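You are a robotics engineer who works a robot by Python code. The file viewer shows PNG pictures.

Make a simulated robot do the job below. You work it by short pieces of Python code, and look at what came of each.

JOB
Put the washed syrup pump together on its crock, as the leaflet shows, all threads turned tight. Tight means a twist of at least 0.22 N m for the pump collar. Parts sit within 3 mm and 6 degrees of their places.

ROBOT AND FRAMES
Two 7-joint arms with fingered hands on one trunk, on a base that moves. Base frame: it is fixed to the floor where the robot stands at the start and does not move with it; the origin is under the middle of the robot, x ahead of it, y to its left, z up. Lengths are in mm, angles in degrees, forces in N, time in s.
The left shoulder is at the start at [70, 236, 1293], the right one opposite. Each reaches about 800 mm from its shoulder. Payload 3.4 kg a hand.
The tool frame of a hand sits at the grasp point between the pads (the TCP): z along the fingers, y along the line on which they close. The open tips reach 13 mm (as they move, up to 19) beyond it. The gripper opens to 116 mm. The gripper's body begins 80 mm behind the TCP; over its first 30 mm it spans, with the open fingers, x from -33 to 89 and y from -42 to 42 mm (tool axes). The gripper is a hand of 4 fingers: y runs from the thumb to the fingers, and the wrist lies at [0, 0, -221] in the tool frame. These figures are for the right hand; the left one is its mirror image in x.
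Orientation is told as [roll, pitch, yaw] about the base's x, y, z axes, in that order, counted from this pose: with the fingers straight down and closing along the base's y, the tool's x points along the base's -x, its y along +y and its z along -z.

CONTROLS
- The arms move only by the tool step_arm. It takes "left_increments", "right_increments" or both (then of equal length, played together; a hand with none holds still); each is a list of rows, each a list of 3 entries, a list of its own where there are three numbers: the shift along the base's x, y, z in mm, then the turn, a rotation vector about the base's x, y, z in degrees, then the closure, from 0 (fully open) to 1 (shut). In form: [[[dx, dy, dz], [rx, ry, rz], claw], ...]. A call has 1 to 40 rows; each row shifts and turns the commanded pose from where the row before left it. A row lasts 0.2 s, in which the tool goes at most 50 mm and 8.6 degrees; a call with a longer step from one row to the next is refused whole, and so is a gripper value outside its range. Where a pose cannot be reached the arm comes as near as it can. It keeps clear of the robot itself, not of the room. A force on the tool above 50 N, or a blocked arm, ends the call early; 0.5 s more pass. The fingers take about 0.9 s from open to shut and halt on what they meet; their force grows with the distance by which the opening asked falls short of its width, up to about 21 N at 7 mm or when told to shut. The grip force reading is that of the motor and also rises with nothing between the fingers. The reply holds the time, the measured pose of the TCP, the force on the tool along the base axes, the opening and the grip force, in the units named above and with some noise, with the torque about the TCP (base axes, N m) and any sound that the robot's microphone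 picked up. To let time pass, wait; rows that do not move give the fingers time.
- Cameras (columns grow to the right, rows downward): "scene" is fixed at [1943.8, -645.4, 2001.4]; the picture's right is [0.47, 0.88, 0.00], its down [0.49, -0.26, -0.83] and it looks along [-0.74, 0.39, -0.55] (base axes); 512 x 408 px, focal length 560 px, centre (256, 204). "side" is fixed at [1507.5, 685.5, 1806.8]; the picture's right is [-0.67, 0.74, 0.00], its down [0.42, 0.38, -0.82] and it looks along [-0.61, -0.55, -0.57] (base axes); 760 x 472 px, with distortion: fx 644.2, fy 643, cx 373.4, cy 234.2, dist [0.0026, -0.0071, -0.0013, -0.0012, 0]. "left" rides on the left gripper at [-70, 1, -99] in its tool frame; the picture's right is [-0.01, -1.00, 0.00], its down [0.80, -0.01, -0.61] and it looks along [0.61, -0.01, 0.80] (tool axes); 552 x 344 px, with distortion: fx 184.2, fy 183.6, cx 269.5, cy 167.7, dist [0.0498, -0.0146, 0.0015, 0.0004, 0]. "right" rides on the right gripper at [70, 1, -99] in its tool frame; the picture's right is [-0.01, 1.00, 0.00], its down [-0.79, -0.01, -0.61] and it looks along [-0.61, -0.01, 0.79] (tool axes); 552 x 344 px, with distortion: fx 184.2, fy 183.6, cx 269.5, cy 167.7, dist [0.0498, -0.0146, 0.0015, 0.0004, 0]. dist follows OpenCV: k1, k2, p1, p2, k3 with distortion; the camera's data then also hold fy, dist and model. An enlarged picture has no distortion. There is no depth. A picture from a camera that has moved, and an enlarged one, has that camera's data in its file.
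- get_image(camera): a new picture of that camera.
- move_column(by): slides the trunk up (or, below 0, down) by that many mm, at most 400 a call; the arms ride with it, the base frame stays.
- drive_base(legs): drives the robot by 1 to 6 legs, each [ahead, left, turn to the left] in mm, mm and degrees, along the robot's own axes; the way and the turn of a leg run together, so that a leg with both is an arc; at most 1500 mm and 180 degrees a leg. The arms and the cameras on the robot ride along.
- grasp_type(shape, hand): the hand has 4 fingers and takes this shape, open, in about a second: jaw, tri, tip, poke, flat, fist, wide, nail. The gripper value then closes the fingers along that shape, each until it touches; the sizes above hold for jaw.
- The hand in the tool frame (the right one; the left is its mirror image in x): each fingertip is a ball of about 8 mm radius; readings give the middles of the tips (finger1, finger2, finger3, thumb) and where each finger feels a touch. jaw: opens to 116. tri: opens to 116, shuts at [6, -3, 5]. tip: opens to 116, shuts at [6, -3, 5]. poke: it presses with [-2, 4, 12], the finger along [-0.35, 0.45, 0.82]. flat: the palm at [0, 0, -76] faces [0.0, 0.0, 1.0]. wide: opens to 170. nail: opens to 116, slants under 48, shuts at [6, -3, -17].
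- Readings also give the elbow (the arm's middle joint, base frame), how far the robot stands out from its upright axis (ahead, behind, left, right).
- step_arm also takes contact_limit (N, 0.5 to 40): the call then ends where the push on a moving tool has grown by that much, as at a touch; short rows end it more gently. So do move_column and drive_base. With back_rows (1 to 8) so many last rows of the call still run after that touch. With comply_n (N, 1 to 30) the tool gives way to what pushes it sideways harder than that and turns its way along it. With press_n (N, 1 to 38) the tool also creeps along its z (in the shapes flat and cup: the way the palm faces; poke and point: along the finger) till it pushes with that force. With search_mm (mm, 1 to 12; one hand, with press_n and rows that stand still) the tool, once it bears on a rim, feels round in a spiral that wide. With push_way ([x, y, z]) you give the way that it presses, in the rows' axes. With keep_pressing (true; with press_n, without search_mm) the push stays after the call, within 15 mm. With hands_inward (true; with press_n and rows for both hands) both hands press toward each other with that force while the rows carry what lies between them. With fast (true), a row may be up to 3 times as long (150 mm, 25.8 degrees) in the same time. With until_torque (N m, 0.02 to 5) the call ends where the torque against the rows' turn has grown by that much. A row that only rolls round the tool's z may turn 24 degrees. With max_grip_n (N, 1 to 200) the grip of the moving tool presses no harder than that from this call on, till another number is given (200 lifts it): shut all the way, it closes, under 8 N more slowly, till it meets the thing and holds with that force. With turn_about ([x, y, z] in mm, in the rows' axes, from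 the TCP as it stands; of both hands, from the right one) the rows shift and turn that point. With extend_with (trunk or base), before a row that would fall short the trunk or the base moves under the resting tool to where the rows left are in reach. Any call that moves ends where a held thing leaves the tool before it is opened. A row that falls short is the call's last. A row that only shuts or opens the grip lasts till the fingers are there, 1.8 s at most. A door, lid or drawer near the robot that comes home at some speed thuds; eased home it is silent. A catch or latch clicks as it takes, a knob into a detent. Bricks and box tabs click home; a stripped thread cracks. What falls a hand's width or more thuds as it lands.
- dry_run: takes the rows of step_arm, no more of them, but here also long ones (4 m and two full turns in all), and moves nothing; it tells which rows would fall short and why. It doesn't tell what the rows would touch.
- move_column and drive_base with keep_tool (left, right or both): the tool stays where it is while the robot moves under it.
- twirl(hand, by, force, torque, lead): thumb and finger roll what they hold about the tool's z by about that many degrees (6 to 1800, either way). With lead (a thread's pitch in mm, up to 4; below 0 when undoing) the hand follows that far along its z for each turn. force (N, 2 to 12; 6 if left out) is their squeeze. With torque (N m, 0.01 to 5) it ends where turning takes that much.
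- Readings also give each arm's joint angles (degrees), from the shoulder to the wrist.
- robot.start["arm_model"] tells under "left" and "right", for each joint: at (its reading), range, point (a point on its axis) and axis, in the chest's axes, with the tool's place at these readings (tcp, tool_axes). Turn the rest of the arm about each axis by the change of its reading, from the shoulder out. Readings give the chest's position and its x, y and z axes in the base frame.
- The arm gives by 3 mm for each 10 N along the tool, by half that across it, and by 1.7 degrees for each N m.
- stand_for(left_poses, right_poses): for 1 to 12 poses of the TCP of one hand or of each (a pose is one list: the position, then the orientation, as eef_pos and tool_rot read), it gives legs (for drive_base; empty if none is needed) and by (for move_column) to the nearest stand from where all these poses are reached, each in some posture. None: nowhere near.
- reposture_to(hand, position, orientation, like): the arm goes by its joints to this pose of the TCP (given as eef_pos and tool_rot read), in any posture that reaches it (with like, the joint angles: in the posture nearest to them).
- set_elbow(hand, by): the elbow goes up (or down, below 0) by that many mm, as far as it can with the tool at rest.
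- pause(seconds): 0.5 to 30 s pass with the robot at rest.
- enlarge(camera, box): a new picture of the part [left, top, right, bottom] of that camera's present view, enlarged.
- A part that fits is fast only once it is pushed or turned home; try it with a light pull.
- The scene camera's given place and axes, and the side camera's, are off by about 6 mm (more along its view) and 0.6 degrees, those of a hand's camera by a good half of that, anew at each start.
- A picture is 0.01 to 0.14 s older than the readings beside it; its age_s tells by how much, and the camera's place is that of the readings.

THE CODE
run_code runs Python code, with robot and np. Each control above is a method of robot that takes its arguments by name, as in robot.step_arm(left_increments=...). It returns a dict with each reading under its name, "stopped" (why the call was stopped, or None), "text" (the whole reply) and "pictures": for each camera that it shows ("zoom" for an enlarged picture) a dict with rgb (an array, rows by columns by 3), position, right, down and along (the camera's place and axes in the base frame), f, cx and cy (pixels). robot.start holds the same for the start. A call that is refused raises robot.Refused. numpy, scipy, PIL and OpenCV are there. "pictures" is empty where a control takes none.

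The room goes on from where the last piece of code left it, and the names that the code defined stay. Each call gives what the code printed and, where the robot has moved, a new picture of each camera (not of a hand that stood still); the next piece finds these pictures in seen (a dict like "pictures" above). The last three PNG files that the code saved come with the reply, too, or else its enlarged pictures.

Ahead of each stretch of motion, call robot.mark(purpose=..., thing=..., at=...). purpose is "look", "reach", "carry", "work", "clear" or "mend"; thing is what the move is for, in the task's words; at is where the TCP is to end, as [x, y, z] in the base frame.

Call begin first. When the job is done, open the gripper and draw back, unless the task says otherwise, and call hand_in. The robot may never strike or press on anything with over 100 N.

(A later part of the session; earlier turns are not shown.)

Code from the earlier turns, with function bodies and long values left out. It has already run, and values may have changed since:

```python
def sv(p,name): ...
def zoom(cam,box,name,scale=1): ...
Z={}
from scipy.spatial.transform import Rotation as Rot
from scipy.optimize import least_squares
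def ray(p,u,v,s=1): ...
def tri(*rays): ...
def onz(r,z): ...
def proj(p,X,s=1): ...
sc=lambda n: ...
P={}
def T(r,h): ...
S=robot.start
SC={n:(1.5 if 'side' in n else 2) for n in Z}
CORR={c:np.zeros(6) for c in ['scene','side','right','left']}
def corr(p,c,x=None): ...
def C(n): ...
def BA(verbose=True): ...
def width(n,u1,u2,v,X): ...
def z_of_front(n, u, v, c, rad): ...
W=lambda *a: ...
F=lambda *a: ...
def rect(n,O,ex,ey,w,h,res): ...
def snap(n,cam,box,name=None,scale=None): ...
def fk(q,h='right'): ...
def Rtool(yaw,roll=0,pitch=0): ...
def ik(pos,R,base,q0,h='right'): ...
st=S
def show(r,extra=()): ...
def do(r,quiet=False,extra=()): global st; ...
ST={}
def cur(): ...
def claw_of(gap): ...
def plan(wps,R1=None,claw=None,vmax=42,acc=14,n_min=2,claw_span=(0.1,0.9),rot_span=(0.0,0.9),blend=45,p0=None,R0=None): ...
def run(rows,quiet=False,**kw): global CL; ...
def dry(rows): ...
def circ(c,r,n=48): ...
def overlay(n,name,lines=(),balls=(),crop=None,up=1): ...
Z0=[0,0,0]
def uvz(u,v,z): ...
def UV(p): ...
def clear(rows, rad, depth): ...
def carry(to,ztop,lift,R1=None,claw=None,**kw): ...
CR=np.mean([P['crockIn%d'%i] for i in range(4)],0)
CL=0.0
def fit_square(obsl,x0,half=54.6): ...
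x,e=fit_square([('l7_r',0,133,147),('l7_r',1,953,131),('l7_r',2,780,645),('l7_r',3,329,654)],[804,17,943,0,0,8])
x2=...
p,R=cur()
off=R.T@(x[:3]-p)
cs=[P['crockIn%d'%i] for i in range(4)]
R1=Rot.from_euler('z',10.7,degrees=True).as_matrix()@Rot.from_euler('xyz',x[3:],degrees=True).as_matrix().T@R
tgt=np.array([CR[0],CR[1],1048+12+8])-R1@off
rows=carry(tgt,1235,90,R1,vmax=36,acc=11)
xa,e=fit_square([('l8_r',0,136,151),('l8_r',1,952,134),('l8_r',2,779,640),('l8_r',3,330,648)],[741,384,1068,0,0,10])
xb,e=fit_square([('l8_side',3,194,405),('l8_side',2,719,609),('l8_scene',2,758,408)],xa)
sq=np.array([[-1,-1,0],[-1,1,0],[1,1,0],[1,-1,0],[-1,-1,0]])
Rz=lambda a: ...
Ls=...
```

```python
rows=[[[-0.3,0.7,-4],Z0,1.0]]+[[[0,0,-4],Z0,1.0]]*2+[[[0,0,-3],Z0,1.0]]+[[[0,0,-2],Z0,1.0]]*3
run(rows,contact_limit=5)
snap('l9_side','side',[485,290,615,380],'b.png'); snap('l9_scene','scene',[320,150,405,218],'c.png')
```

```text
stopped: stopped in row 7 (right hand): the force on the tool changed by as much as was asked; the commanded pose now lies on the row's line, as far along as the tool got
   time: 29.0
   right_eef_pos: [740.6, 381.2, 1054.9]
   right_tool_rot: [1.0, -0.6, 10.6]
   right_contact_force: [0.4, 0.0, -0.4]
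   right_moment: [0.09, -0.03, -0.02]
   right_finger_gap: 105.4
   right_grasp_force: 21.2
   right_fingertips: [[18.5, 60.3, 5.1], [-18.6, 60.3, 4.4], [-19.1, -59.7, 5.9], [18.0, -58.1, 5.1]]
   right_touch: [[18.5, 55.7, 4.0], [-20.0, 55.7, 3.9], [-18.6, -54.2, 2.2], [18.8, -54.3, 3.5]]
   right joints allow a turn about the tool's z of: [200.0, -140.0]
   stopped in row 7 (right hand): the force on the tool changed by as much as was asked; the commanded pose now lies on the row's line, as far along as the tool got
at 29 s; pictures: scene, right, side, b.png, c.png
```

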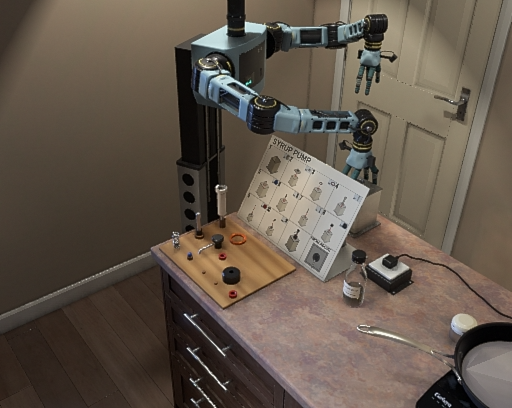

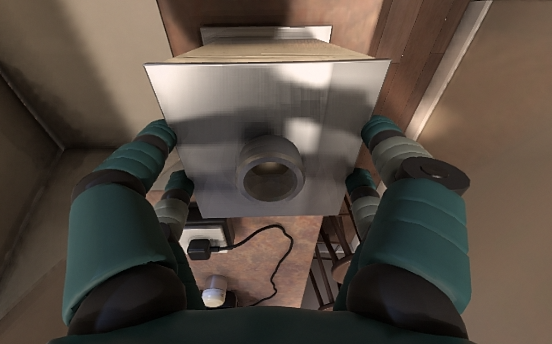

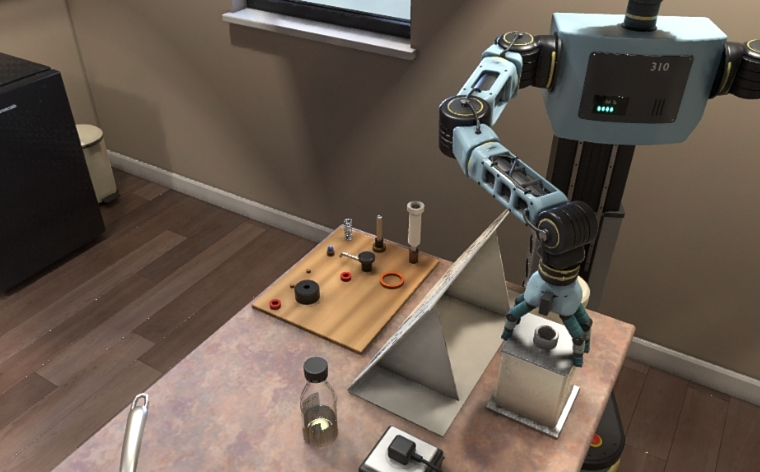

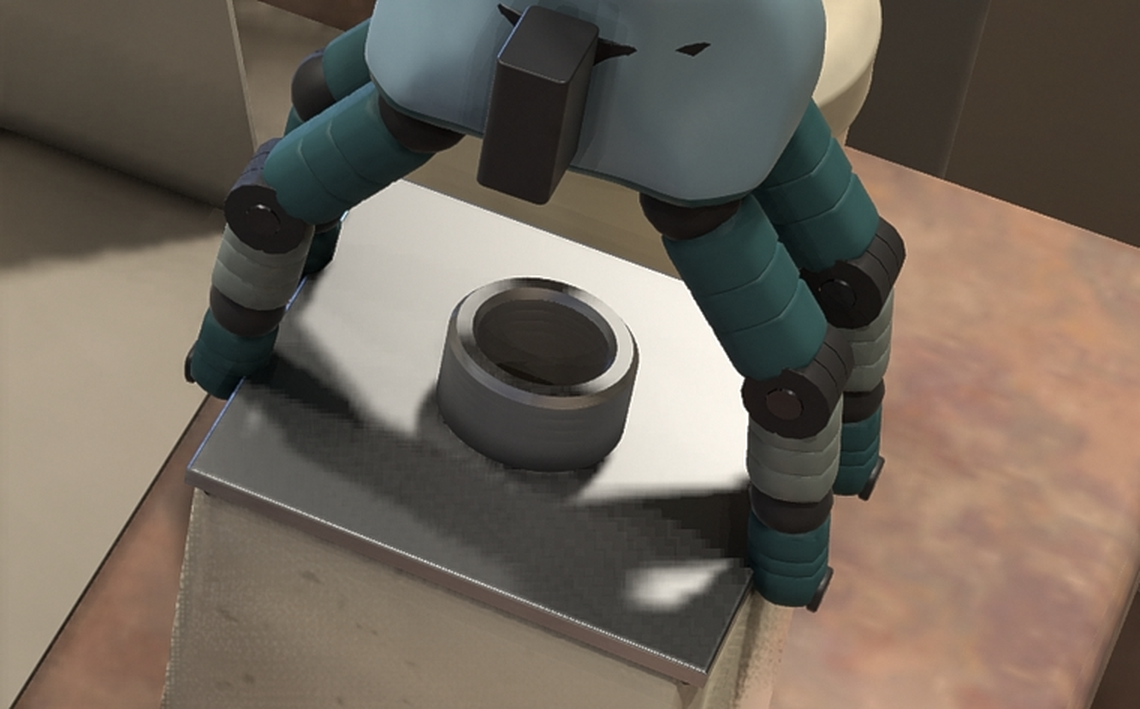

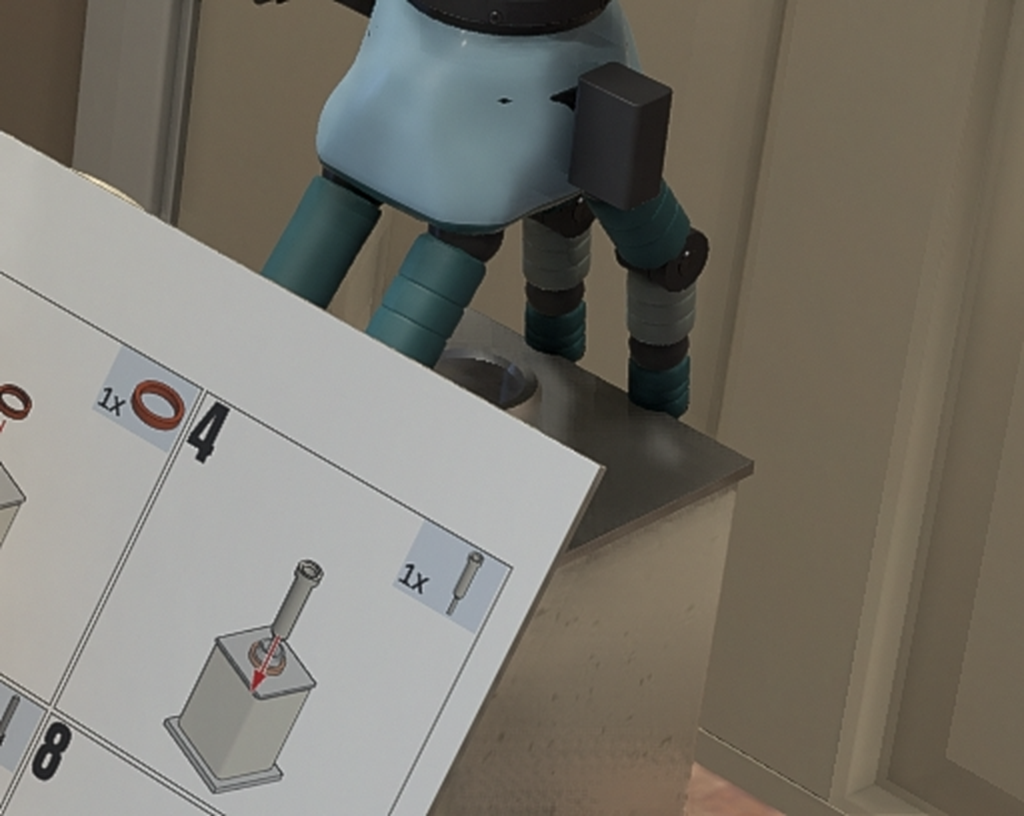

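```python
PIN=np.array([18.7,0,4.5])   # middle of the thumb/finger1 pinch, tool frame
def tcp_for(c,R): return np.array(c,float)-R@PIN
def back(to,R1,claw,ztop=1222,lift=45,down=110,**kw):
    a=UV(cur()[0]); b=UV(np.array(to,float)); um=a[0]+(b[0]-a[0])*.45
    return plan([uvz(a[0],a[1],max(ztop,a[2]+lift)),uvz(um,25,max(ztop,a[2]+lift*.5)),uvz(b[0],b[1],b[2]+down),to],R1,claw,blend=[70,70,50],**kw)
robot.mark(purpose='clear',thing='lid',at=list(cur()[0]))
run([[Z0,Z0,0.0]],True)
Rg=Rtool(60); g=P['gasket'].copy(); t=tcp_for([g[0],g[1],955],Rg)
rows=back(t,Rg,claw_of(66),ztop=1228,down=150,claw_span=(.12,.5),rot_span=(.12,.75)); dry(rows); print(clear(rows,70,14))
robot.mark(purpose='reach',thing='gasket',at=list(tcp_for([g[0],g[1],929],Rg)))
run(rows); print(st['right_joint angles'])
snap('g1_r','right',[170,40,370,190],'a.png'); snap('g1_side','side',[330,225,456,305],'b.png'); snap('g1c_side','side',[485,290,615,380],'c.png')
```

```text
20 every row is in reach
right fingertips at the last pose, as now bent (base frame): [[607.0, 23.0, 954.0], [626.0, 56.0, 954.0], [740.0, -10.0, 954.0], [722.0, -42.0, 954.0]]
16.6
stopped: None
   time: 35.4
   right_eef_pos: [673.0, 6.0, 958.4]
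   right_tool_rot: [0.3, -0.1, 60.0]
   right_contact_force: [1.3, -0.1, 0.6]
   right_moment: [-0.01, 0.02, 0.0]
   right_finger_gap: 65.9
   right_grasp_force: 0.1
   right_fingertips: [[18.7, 41.2, 5.0], [-18.3, 41.8, 4.3], [-18.7, -40.2, 5.2], [17.5, -41.9, 4.6]]
   right joints allow a turn about the tool's z of: [260.0, -70.0]
[69.6, 96.6, -101.0, 112.8, 79.3, -60.2, -95.9]
at 35 s; pictures: scene, right, side, a.png, b.png, c.png
```

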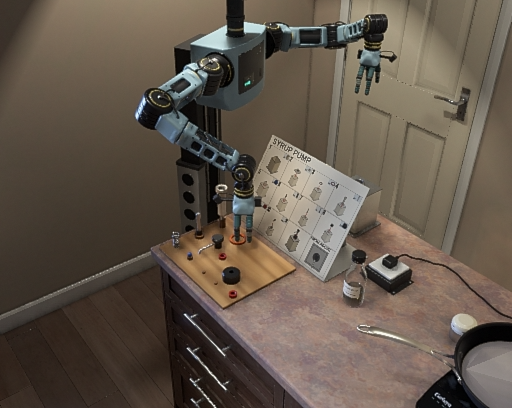

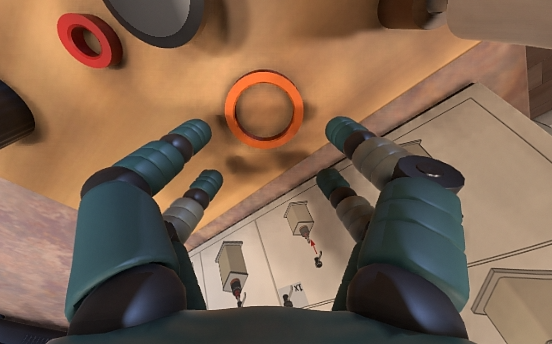

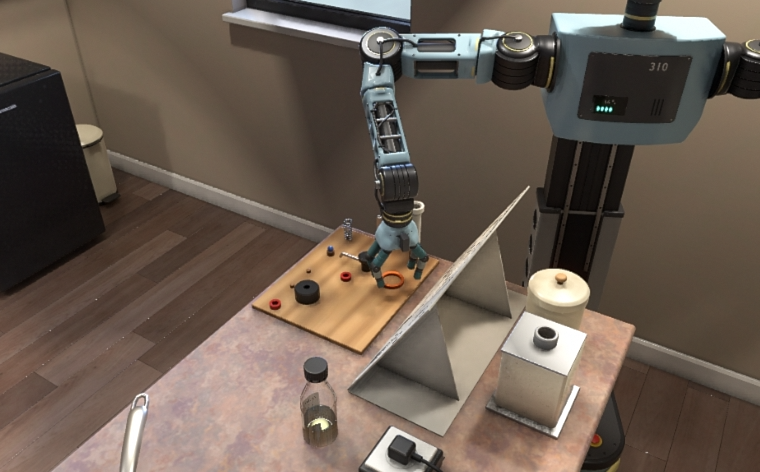

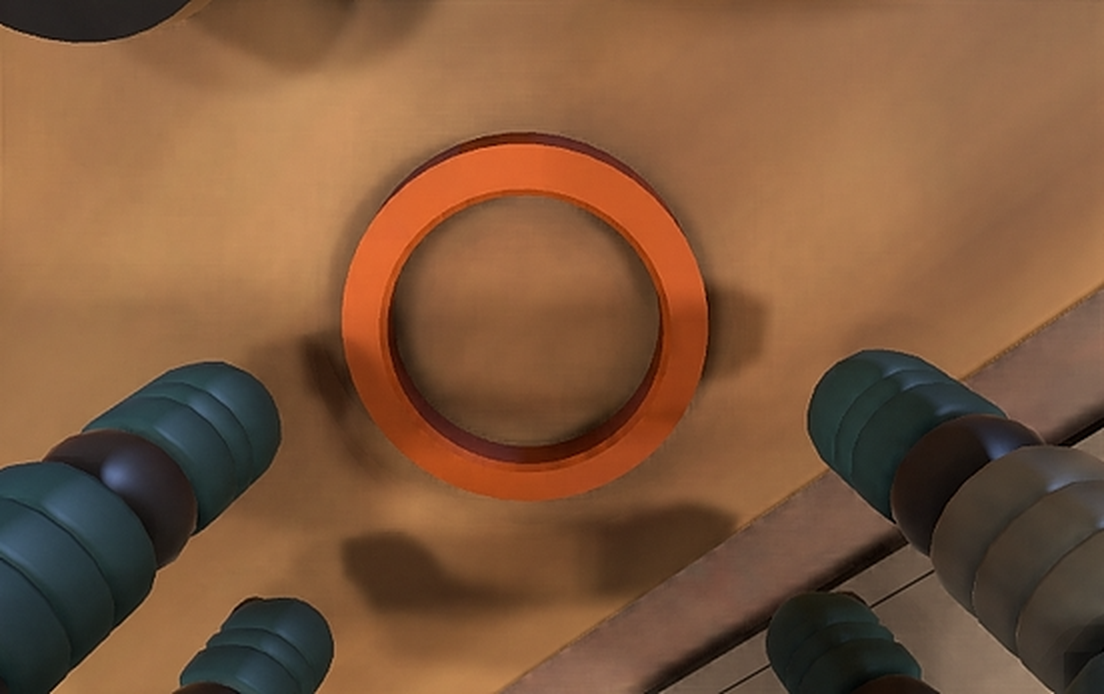

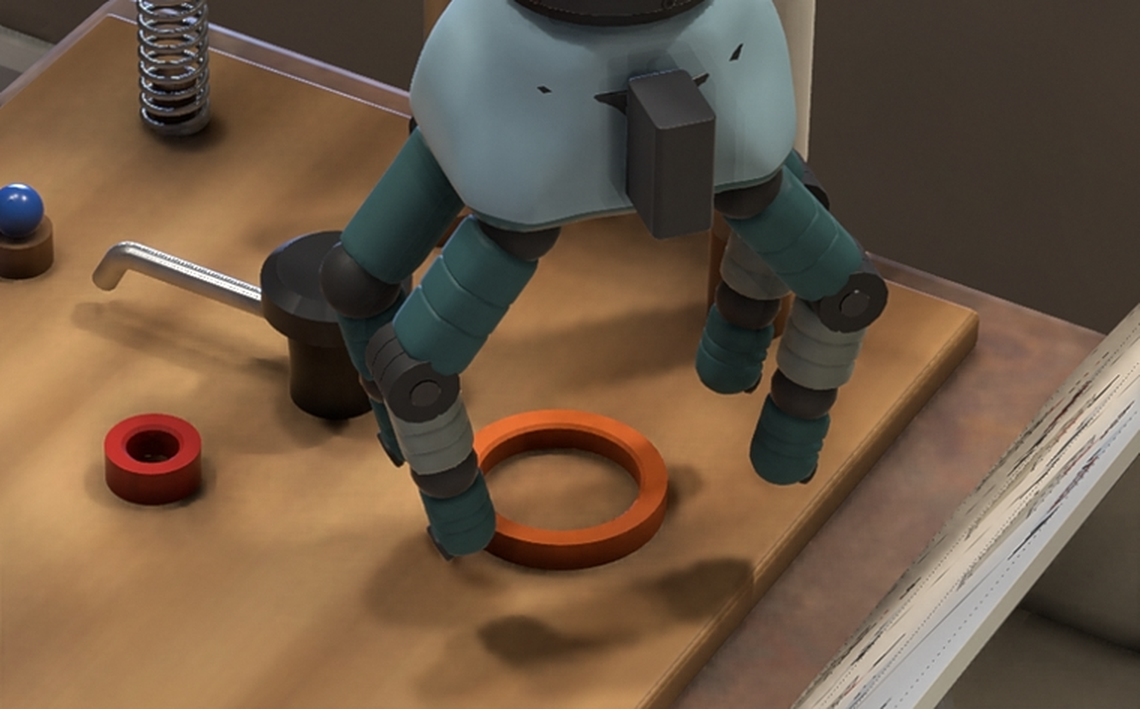

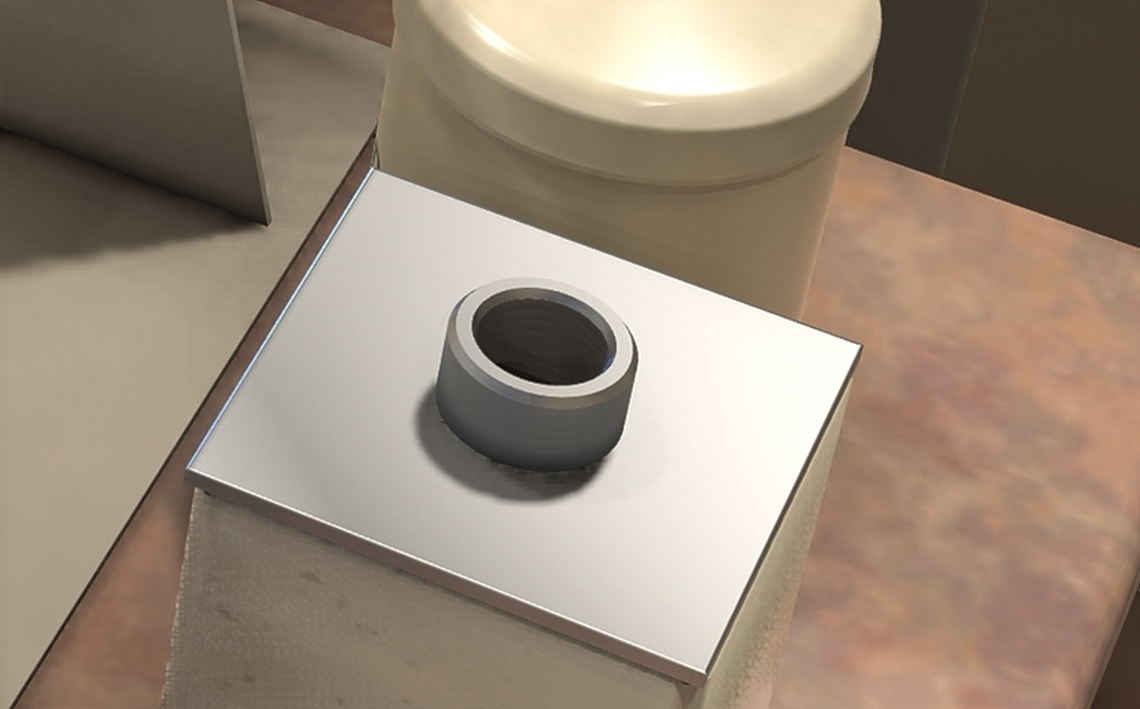

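```python
def circ_on_z(n,pts,z):
    X=np.array([onz(ray(C(n),u,v,SC[n]),z)[:2] for u,v in pts])
    A=np.c_[2*X,np.ones(len(X))]; s=np.linalg.lstsq(A,(X**2).sum(1),rcond=None)[0]
    return np.array([s[0],s[1],z]),float(np.sqrt(s[2]+s[0]**2+s[1]**2))
c,r=circ_on_z('g1_r',[(342,322),(708,315),(525,143),(532,500)],929.2); print(c,r,P['gasket'])
print(circ_on_z('g1_r',[(389,320),(662,316),(525,196)],922))
xl,e=fit_square([('g1c_side',0,372,168),('g1c_side',1,863,346),('g1c_side',2,708,673),('g1c_side',3,187,468)],[741,384,1051.5,0,0,10.7]); print(xl,e)
t=tcp_for([c[0],c[1],928],Rg)
p=cur()[0]
run(plan([[t[0],t[1],t[2]+7]],Rg,claw_of(63),vmax=12,acc=7),True)
p=cur()[0]; print(p,t)
run([[[0,0,-2.5],Z0,CL]]*2+[[[0,0,-1.5],Z0,CL]]*4,contact_limit=2.5)
snap('g2_r','right',[170,60,370,210],'a.png'); snap('g2_side','side',[330,225,456,305],'b.png')
```

```text
[663.7 -10.1 929.2] 26.586959385911694 [665.7 -10.5 929.2]
(array([665.1,  -8. , 922. ]), 21.100037665048145)
[ 746.5  385.3 1056.1   -0.    -0.4   10.7] [-0.1  0.2  0.1 -0.2 -0.1  0.2  0.1 -0.2 -0.  -0.4]
[674.    6.  938.7] [673.1   6.1 932.5]
stopped: stopped in row 4 (right hand): the force on the tool changed by as much as was asked; the commanded pose now lies on the row's line, as far along as the tool got
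   time: 37.8
   right_eef_pos: [674.1, 7.1, 936.0]
   right_tool_rot: [-0.2, 0.1, 59.9]
   right_contact_force: [0.5, -0.1, 0.7]
   right_moment: [-0.01, -0.01, 0.01]
   right_finger_gap: 63.1
   right_grasp_force: 0.0
   right_fingertips: [[18.6, 39.9, 5.5], [-18.8, 40.2, 4.7], [-18.7, -40.2, 5.2], [17.5, -39.5, 4.9]]
   right joints allow a turn about the tool's z of: [260.0, -70.0]
   stopped in row 4 (right hand): the force on the tool changed by as much as was asked; the commanded pose now lies on the row's line, as far along as the tool got
at 38 s; pictures: scene, right, side, a.png, b.png
```

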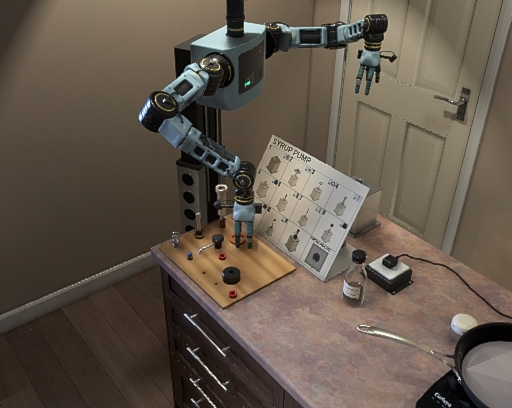

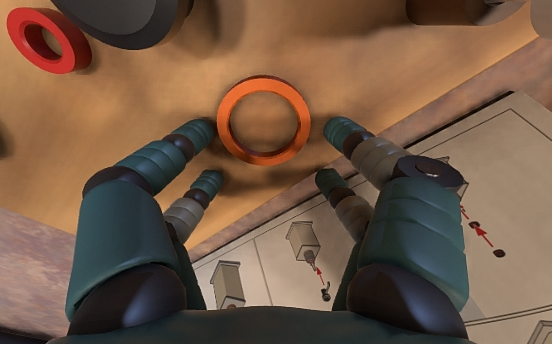

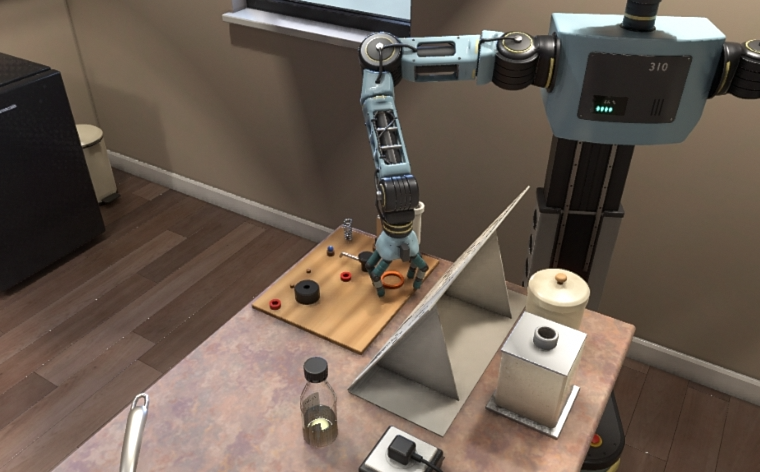

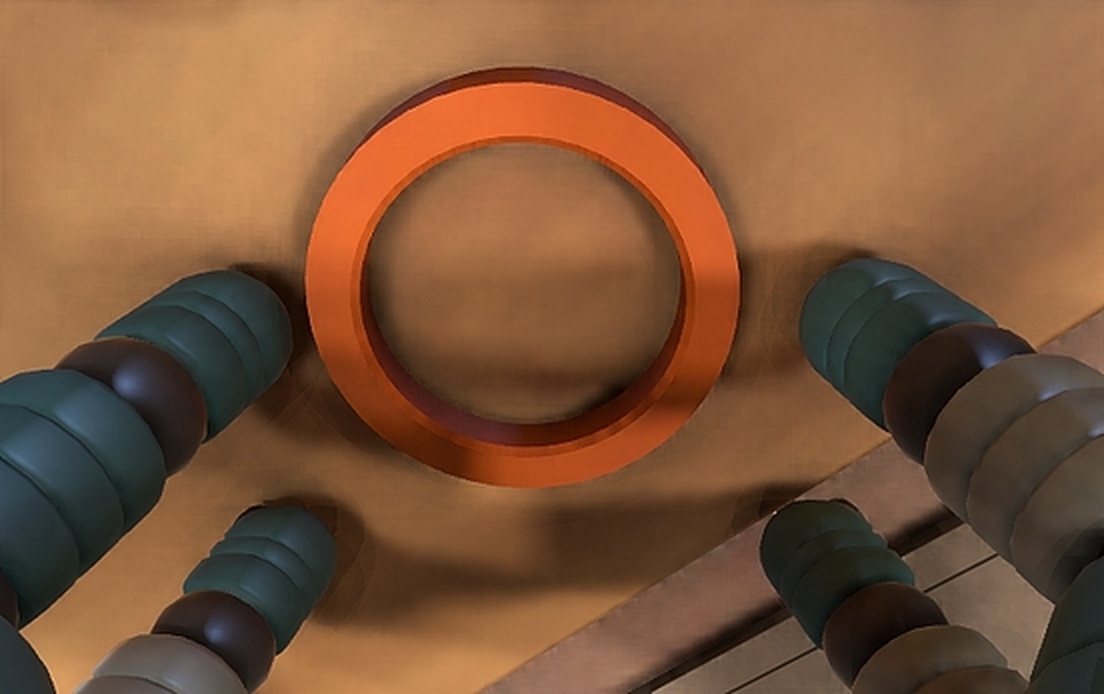

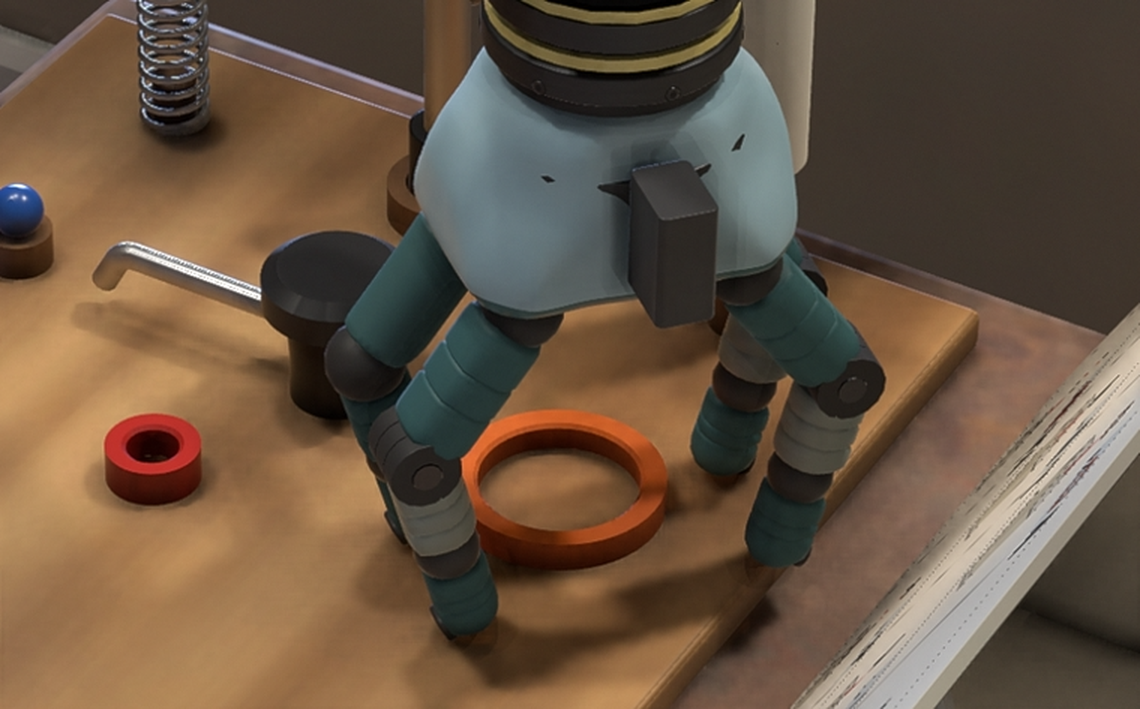

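```python
for i in range(6):
    r=robot.get_image(camera='right'); print(r['text'][:80].replace('\n',' | '),r.get('right_eef_pos'),r['pictures']['right']['position'],r['pictures']['right']['along']*100)
print(Z['g2_r']['position'],Z['g1_r']['position'],seen['right']['position'])
p,R=cur(); print(p+R@[70,1,-99])
c,r=circ_on_z('g2_r',[(306,285),(740,280),(523,82),(530,488)],929.2); print(c,r,R.T@(c-p))
tips=p+np.array(st['right_fingertips'])@R.T
overlay('g2_r','a.png',[circ(c,r)],[(t,8) for t in tips]); overlay('g2_side','b.png',[circ(c,r)],[(t,8) for t in tips])
```

```text
taken None [ 638.4  -52.8 1035.3] [ 31.   52.2 -79.5]
taken None [ 638.4  -52.8 1035.3] [ 31.   52.2 -79.5]
taken None [ 638.4  -52.8 1035.3] [ 31.   52.2 -79.5]
taken None [ 638.4  -52.8 1035.3] [ 31.   52.2 -79.5]
taken None [ 638.4  -52.8 1035.3] [ 31.   52.2 -79.5]
taken None [ 638.4  -52.8 1035.3] [ 31.   52.2 -79.5]
[ 638.4  -52.8 1035.3] [ 636.8  -54.6 1059. ] [ 638.4  -52.8 1035.3]
[ 637.9  -52.6 1035.1]
[665.   -9.8 929.2] 26.658718369897006 [19.1 -0.6  6.8]
at 38 s; pictures: a.png, b.png
```

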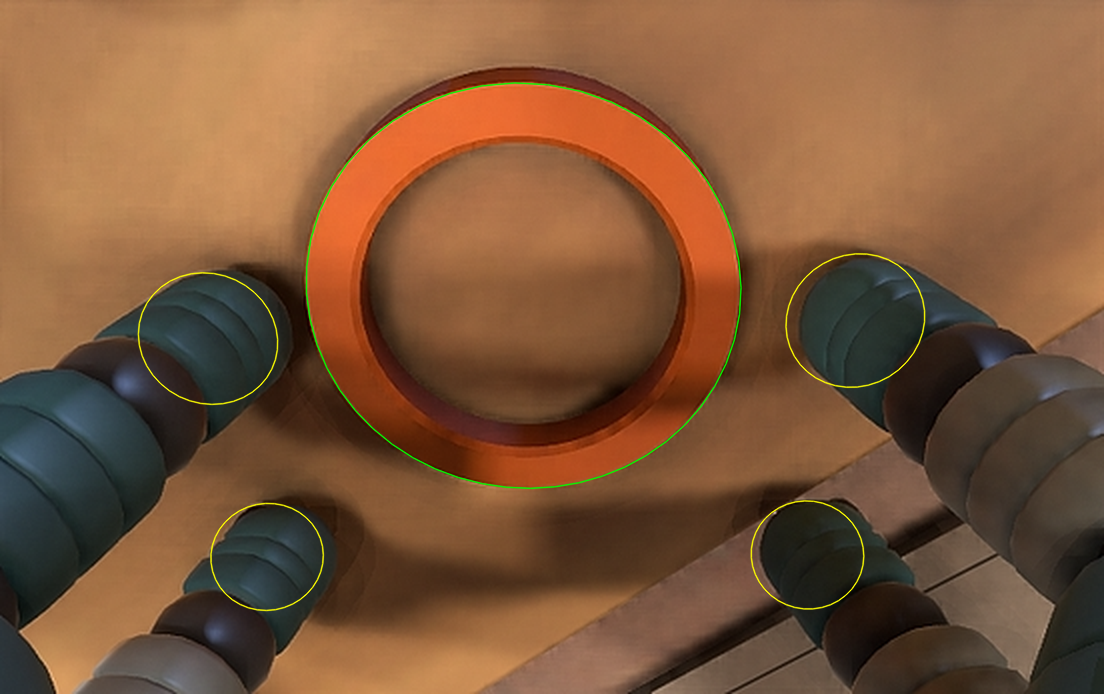

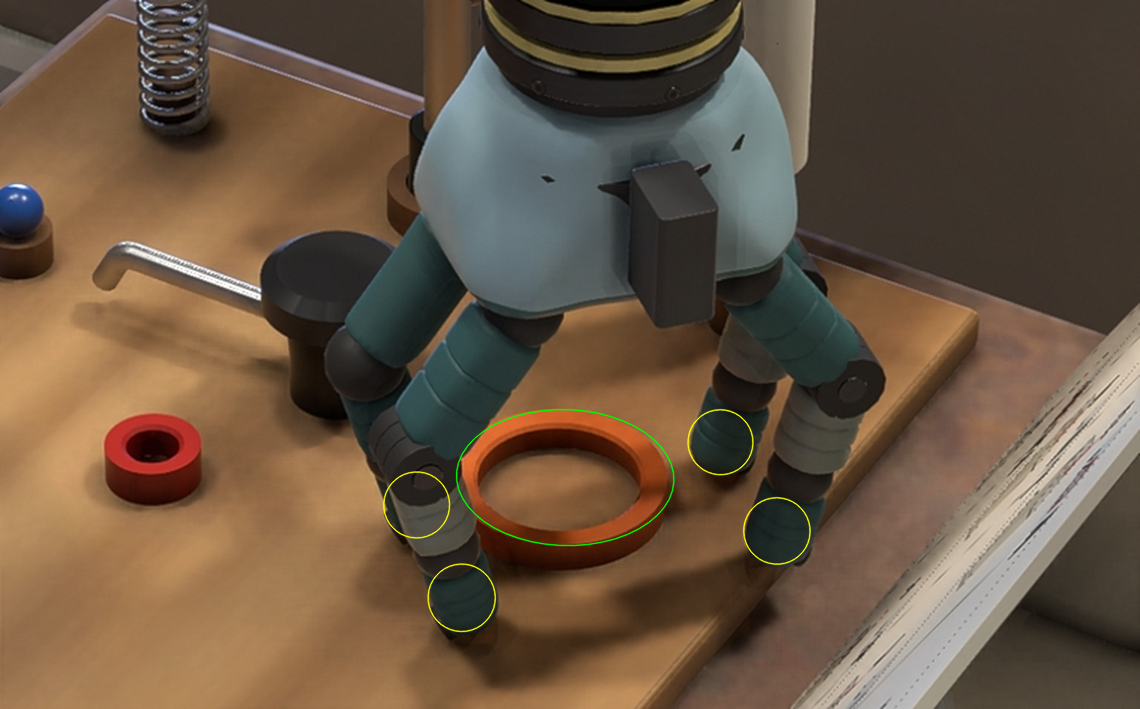

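```python
def relcam(pic,r):
    p,R=T(r,'right'); return R.T@(pic['position']-p), R.T@np.stack([pic['right'],pic['down'],pic['along']],1)
for pic,r in [(Z['board_r'],S),(Z['crock_r'],ST['h2']),(Z['g2_r'],st)]:
    t_,A_=relcam(pic,r); print(t_,np.round(A_.T,4).tolist())
t0,A0=relcam(Z['board_r'],S)
TC=CORR['right'].copy()
def CT(n,x=None):
    q=dict(Z[n]); q['position']=t0; q['right'],q['down'],q['along']=A0.T
    return corr(q,'right',TC if x is None else x)
def ball_ext(p,c,r,s):
    d=np.array(c)-p['position']; D=np.linalg.norm(d); d=d/D; e1=np.cross(d,[0.1,0.2,1]); e1/=np.linalg.norm(e1); e2=np.cross(d,e1); a=np.linspace(0,2*np.pi,120)[:,None]
    uv=proj(p,np.array(c)+r/np.sqrt(1-(r/D)**2)*(np.cos(a)*e1+np.sin(a)*e2),s); return uv.min(0),uv.max(0)
TIP=[('g2_r',[[18.6,39.9,5.5],[-18.8,40.2,4.7],[-18.7,-40.2,5.2],[17.5,-39.5,4.9]],[(800,259),(761,503),(337,505),(292,270)]),
('g1_r',[[18.7,41.2,5.0],[-18.3,41.8,4.3],[-18.7,-40.2,5.2],[17.5,-41.9,4.6]],[(808,350),(766,593),(334,598),(281,362)]),
('lid_r',[[19.1,43.5,4.3],[-19.0,44.2,4.2],[-18.9,-43.8,4.2],[18.2,-44.0,5.5]],[(792,368),(753,572),(347,577),(303,376)]),
('l4_r',[[19.2,38.0,4.9],[-19.5,38.6,4.5],[-19.2,-39.6,4.3],[18.0,-38.9,4.3]],[(728,332),(702,513),(397,518),(361,340)]),
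('l5_r',[[18.5,65.8,5.0],[-18.7,65.9,4.3],[-19.2,-66.0,5.6],[18.3,-66.1,4.6]],[(883,311),(828,488),(274,495),(214,326)])]
def ftip(x):
    r=[]
    for n,tp,ob in TIP:
        p=CT(n,x[:6])
        for c,(u,v) in zip(tp,ob):
            lo,hi=ball_ext(p,c,x[6],2); r+=[((lo[0] if c[1]>0 else hi[0])-u)/4,(lo[1]-v)/4]
    return np.concatenate([r,(x[3:6]-CORR['right'][3:])/0.1,[(x[6]-8)/.3,(x[2]-CORR['right'][2])/1.5]])
s=least_squares(ftip,np.r_[TC,8]); print(np.round(s.x,2).tolist(),np.round(s.fun[:40]*4)); TC=s.x[:6]
def tool_on_z(n,pts,z):
    X=np.array([onz(ray(CT(n),u,v,SC[n]),z)[:2] for u,v in pts])
    if len(X)==1: return np.r_[X[0],z]
    A=np.c_[2*X,np.ones(len(X))]; s=np.linalg.lstsq(A,(X**2).sum(1),rcond=None)[0]
    return np.array([s[0],s[1],z]),round(float(np.sqrt(s[2]+s[0]**2+s[1]**2)),2)
for z in (5,6,7,8): print(tool_on_z('g2_r',[(306,285),(740,280),(523,82),(530,488)],z))
```

```text
[ 70.4   1.7 -98.9] [[-0.0087, 1.0, 0.0003], [-0.7941, -0.0067, -0.6078], [-0.6077, -0.0055, 0.7941]]
[ 69.8  -1.  -99.1] [[-0.0088, 1.0, -0.0012], [-0.7958, -0.0077, -0.6057], [-0.6057, -0.0044, 0.7957]]
[ 69.9   0.5 -99.2] [[-0.0064, 0.9999, 0.0001], [-0.7936, -0.005, -0.6084], [-0.6084, -0.0039, 0.7937]]
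[0.4, -1.84, 8.36, -0.21, -0.42, 0.18, 8.09] [-1. -3.  1. -1. -1. -1.  2.  5.  3. -2.  9. -0.  2. -1. -8.  6. -5. -4. -1.  2.  4.  1.  3. -1.  1. -6.  1.  4. -5.  3. -2.  1. -4.  1. -1.  1.  4.
 -2.  2. -2.]
(array([20.5, -2.3,  5. ]), 26.2)
(array([20. , -2.4,  6. ]), 26.47)
(array([19.5, -2.4,  7. ]), 26.75)
(array([19. , -2.4,  8. ]), 27.02)
at 38 s; pictures: none, as the robot has not moved
```

```python
p,R=cur(); d=R@np.array([1.7,-2.4,0]); d[2]=0
run([[d.tolist(),Z0,claw_of(59)]],True)
run([[Z0,Z0,1.0]],max_grip_n=8,press_n=2)
snap('g3_r','right',[170,60,370,210],'a.png')
robot.mark(purpose='carry',thing='gasket',at=list(tcp_for([CR[0],CR[1],1061],Rg)))
run([[[0,0,4],Z0,1.0],[[0,0,8],Z0,1.0],[[0,0,6],Z0,1.0]])
snap('g4_r','right',[170,60,370,210],'b.png'); snap('g4_side','side',[330,225,456,305],'c.png')
```

```text
stopped: None
   time: 40.1
   right_eef_pos: [675.8, 4.3, 935.6]
   right_tool_rot: [0.0, 0.0, 60.1]
   right_contact_force: [-2.0, 0.4, 2.3]
   right_moment: [0.07, 0.0, 0.03]
   right_finger_gap: 42.3
   right_grasp_force: 0.1
   right_fingertips: [[20.0, 33.9, 4.9], [-19.4, 21.2, 4.9], [-19.4, -19.7, 4.9], [17.8, -34.1, 5.3]]
   right_touch: [-, [-17.4, 22.6, 13.8], -, -]
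   right joints allow a turn about the tool's z of: [260.0, -70.0]
stopped: None
   time: 41.3
   right_eef_pos: [675.0, 4.9, 953.4]
   right_tool_rot: [-0.3, 0.0, 60.0]
   right_contact_force: [0.2, 0.4, -0.1]
   right_moment: [-0.01, -0.01, 0.0]
   right_finger_gap: 27.0
   right_grasp_force: 6.7
   right_fingertips: [[19.7, 26.2, 3.5], [-19.3, 6.1, 4.3], [-19.4, -5.3, 4.0], [17.5, -27.6, 4.3]]
   right joints allow a turn about the tool's z of: [260.0, -70.0]
at 42 s; pictures: scene, right, side, a.png, b.png, c.png
```

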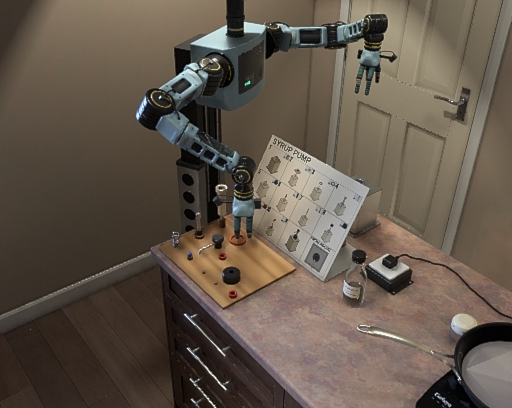

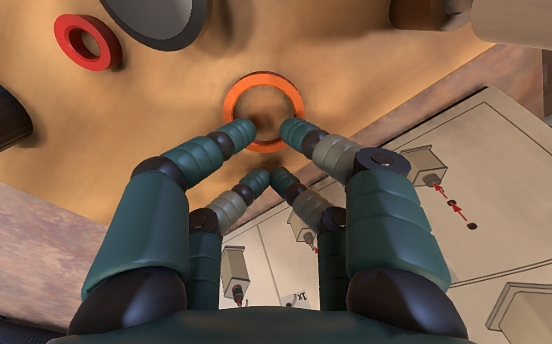

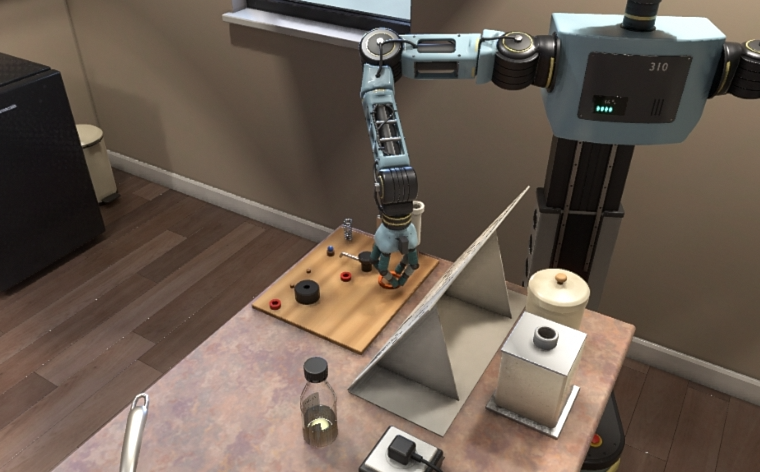

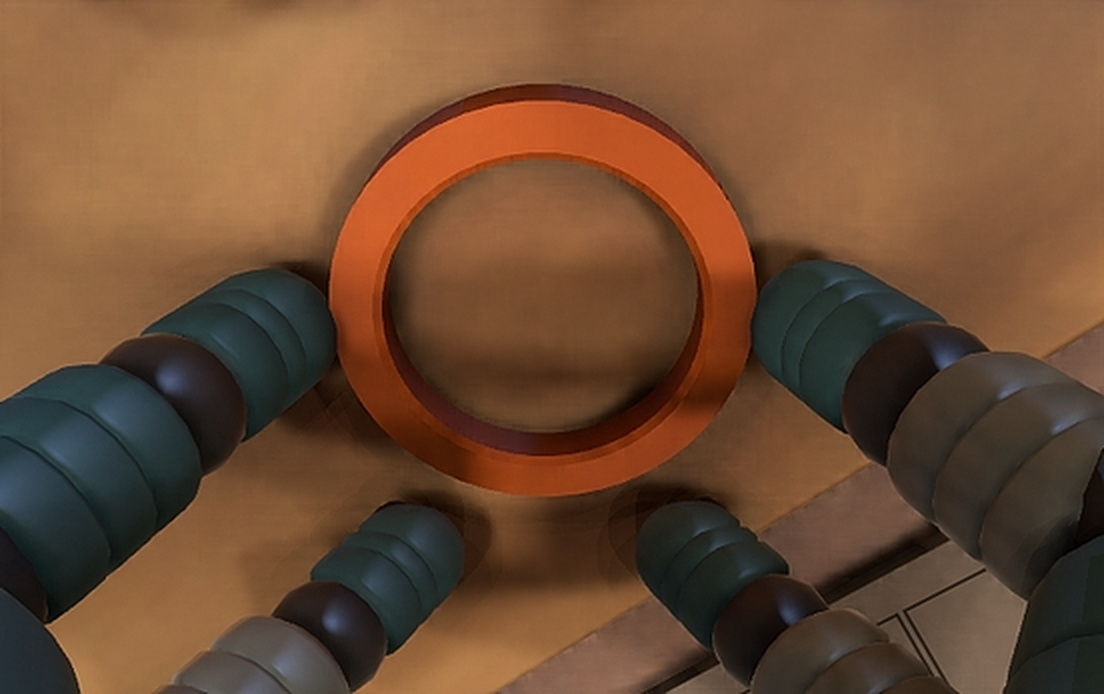

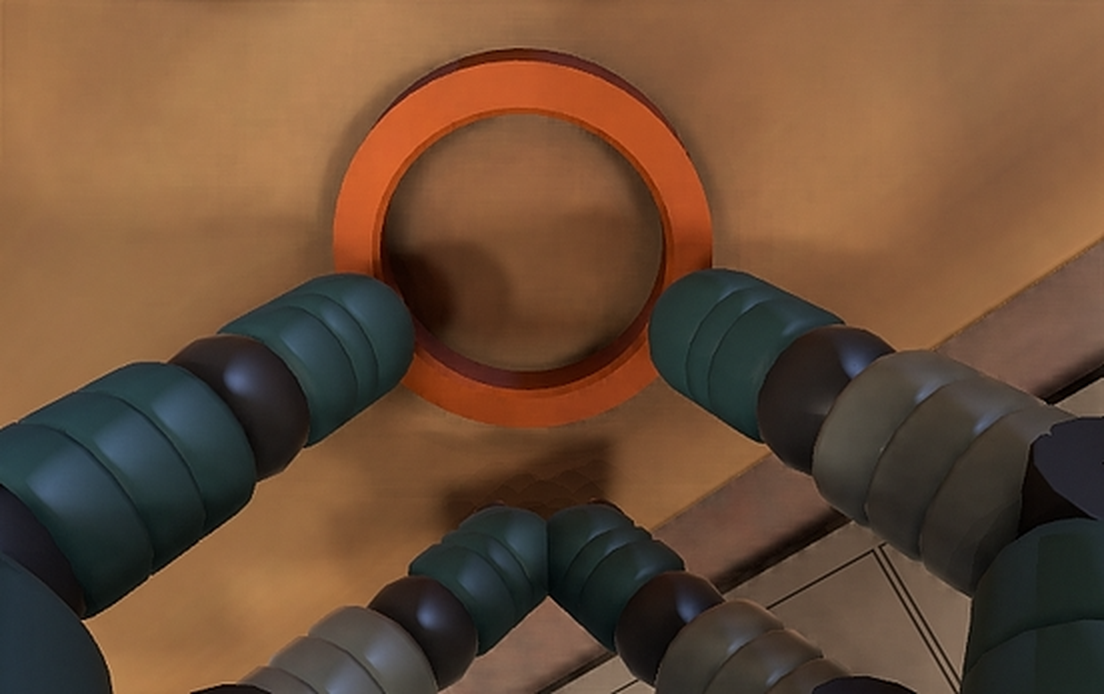

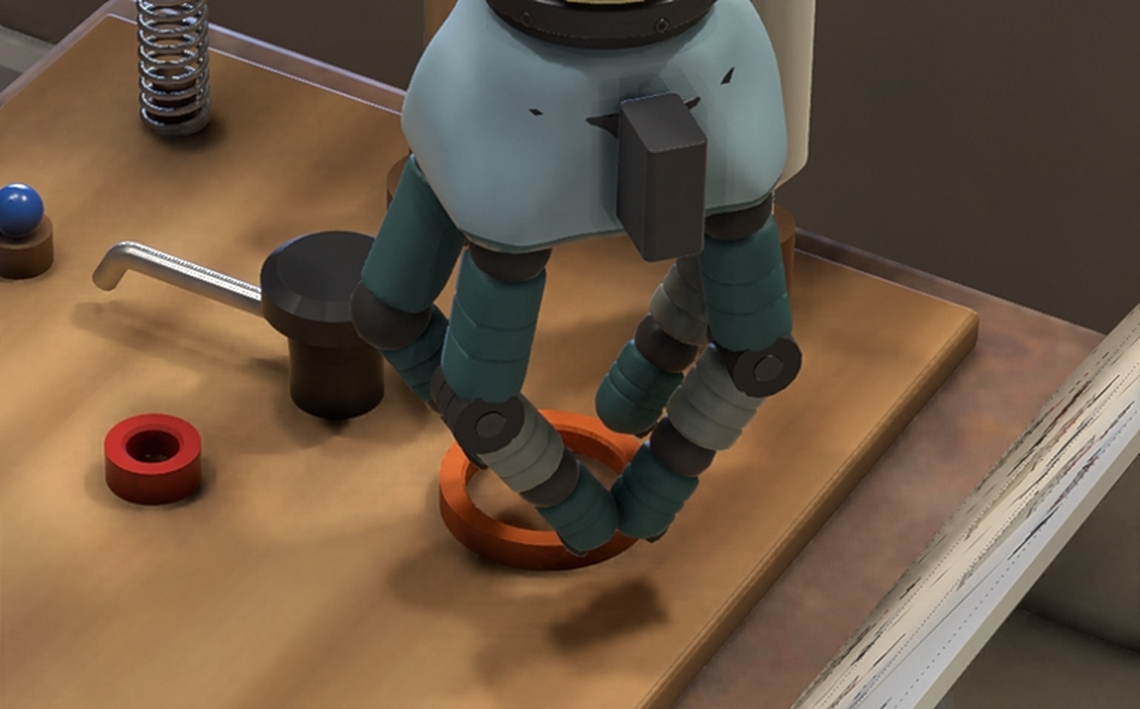

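```python
def tool_circle(n,pts,r,z0=10):
    s=least_squares(lambda z:tool_on_z(n,pts,z[0])[1]-r,[z0],diff_step=None,x_scale=1,jac=lambda z:np.array([[(tool_on_z(n,pts,z[0]+2)[1]-tool_on_z(n,pts,z[0]-2)[1])/4]]))
    return tool_on_z(n,pts,s.x[0])[0]
pts=[(333,245),(712,240),(522,60),(530,427)]
c=tool_circle('g4_r',pts,26.53,24); p,R=cur(); cw=p+R@c; print(c,cw)
Rg2=Rg@Rot.from_euler('y',-2.5,degrees=True).as_matrix(); print((Rg2@[19,0,0])[2],(Rg2@[-19,0,0])[2])
PIN=np.array([18.7,0,4.9])
t=tcp_for([cw[0],cw[1],cw[2]+4.5],Rg2); print(t)
robot.mark(purpose='mend',thing='gasket',at=[t[0],t[1],936])
rows=[[Z0,Z0,claw_of(64)]]; run(rows,True)
run(plan([t],Rg2,vmax=8,acc=5))
snap('g5_r','right',[170,60,370,210],'a.png')
```

```text
[18.6 -3.  24.1] [668.4 -12.8 929.3]
-0.828768359941384 0.828768359941384
[677.7   3.2 939.5]
stopped: None
   time: 44.4
   right_eef_pos: [678.3, 3.3, 938.5]
   right_tool_rot: [0.2, -2.7, 60.1]
   right_contact_force: [-0.4, -0.8, 0.9]
   right_moment: [0.01, -0.03, 0.0]
   right_finger_gap: 63.3
   right_grasp_force: 0.1
   right_fingertips: [[19.1, 38.5, 5.3], [-19.4, 40.3, 4.5], [-19.3, -40.1, 4.6], [18.5, -39.9, 5.0]]
   right joints allow a turn about the tool's z of: [270.0, -70.0]
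at 44 s; pictures: scene, right, side, a.png
```

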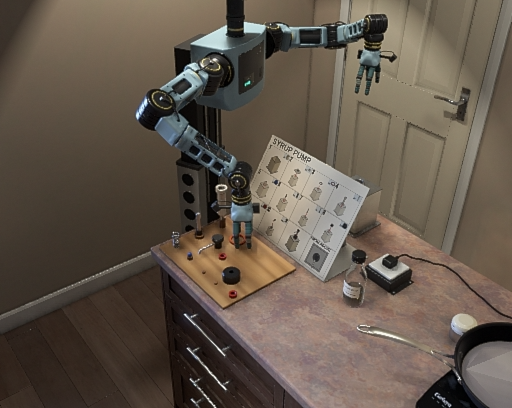

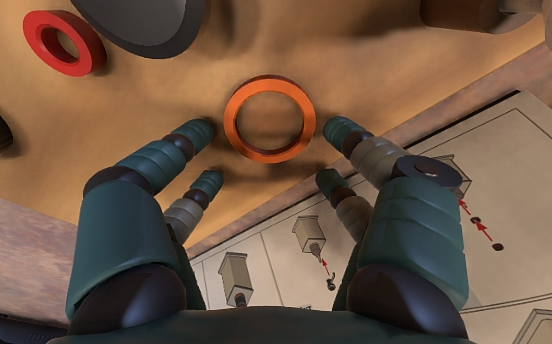

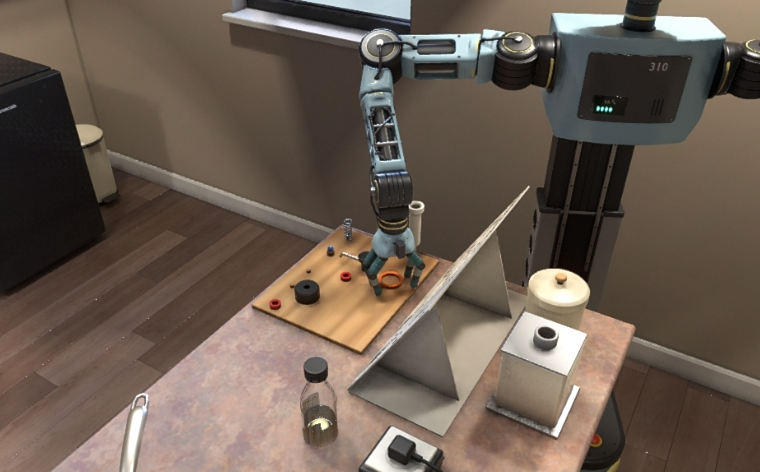

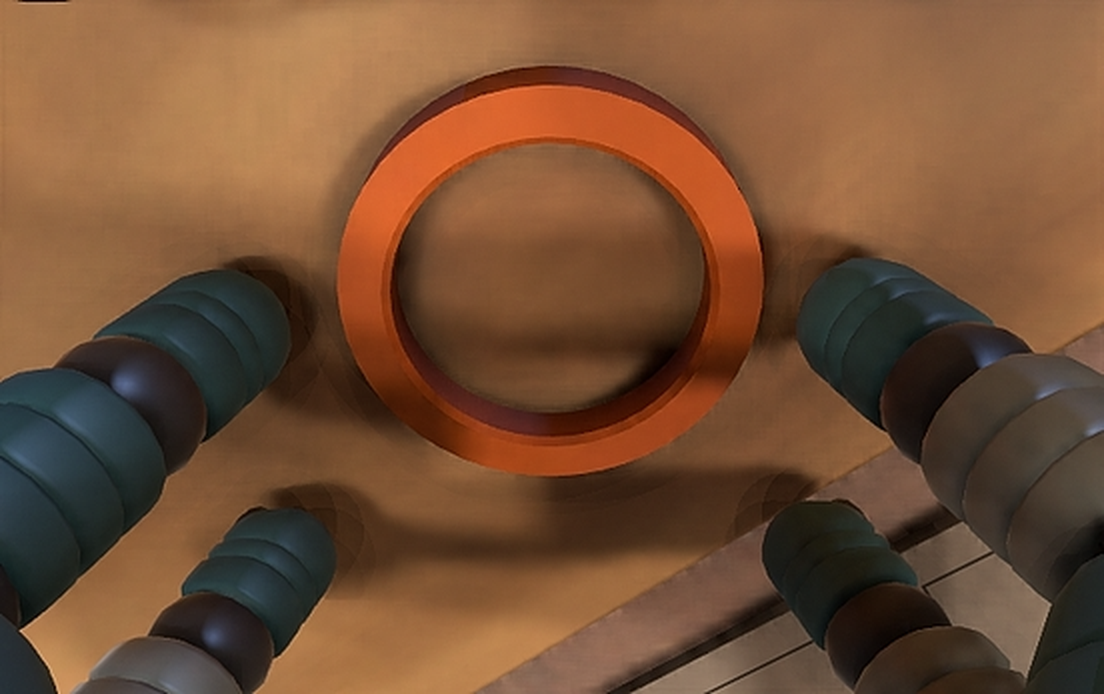

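```python
c=tool_circle('g5_r',[(337,283),(763,278),(549,85),(553,477)],26.53,8); print(c)
run([[[0,0,-2.5],Z0,claw_of(57)],[Z0,Z0,claw_of(57)],[Z0,Z0,claw_of(57)]],press_n=5)
run([[Z0,Z0,1.0]],max_grip_n=10)
snap('g6_r','right',[170,60,370,210],'a.png'); snap('g6_side','side',[330,225,456,305],'c.png')
```

```text
[19.1  0.8  9.5]
stopped: None
   time: 45.3
   right_eef_pos: [678.8, 3.5, 935.7]
   right_tool_rot: [-0.2, -2.7, 60.0]
   right_contact_force: [-0.9, -1.3, 6.1]
   right_mean force: [-0.47, -0.29, 1.47]
   right_moment: [-0.16, 0.02, -0.02]
   right_finger_gap: 56.4
   right_grasp_force: 0.1
   right_fingertips: [[18.7, 35.6, 3.7], [-18.9, 36.4, 5.5], [-18.8, -35.2, 4.7], [19.3, -35.9, 5.0]]
   right_touch: [[23.6, 40.3, 12.0], -, -, [23.2, -40.0, 13.1]]
   right joints allow a turn about the tool's z of: [270.0, -70.0]
stopped: None
   time: 46.2
   right_eef_pos: [679.2, 3.6, 935.8]
   right_tool_rot: [-0.1, -2.5, 60.1]
   right_contact_force: [-0.7, -0.2, 6.8]
   right_mean force: [0.44, -0.82, 6.51]
   right_moment: [-0.15, 0.03, 0.04]
   right_finger_gap: 48.9
   right_grasp_force: 0.0
   right_fingertips: [[19.2, 35.4, 5.0], [-19.1, 26.5, 4.4], [-18.8, -27.1, 4.8], [19.0, -34.6, 4.2]]
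   right_touch: [[23.2, 37.8, 13.4], -, -, [24.0, -39.2, 12.6]]
   right joints allow a turn about the tool's z of: [270.0, -70.0]
at 46 s; pictures: scene, right, side, a.png, c.png
```

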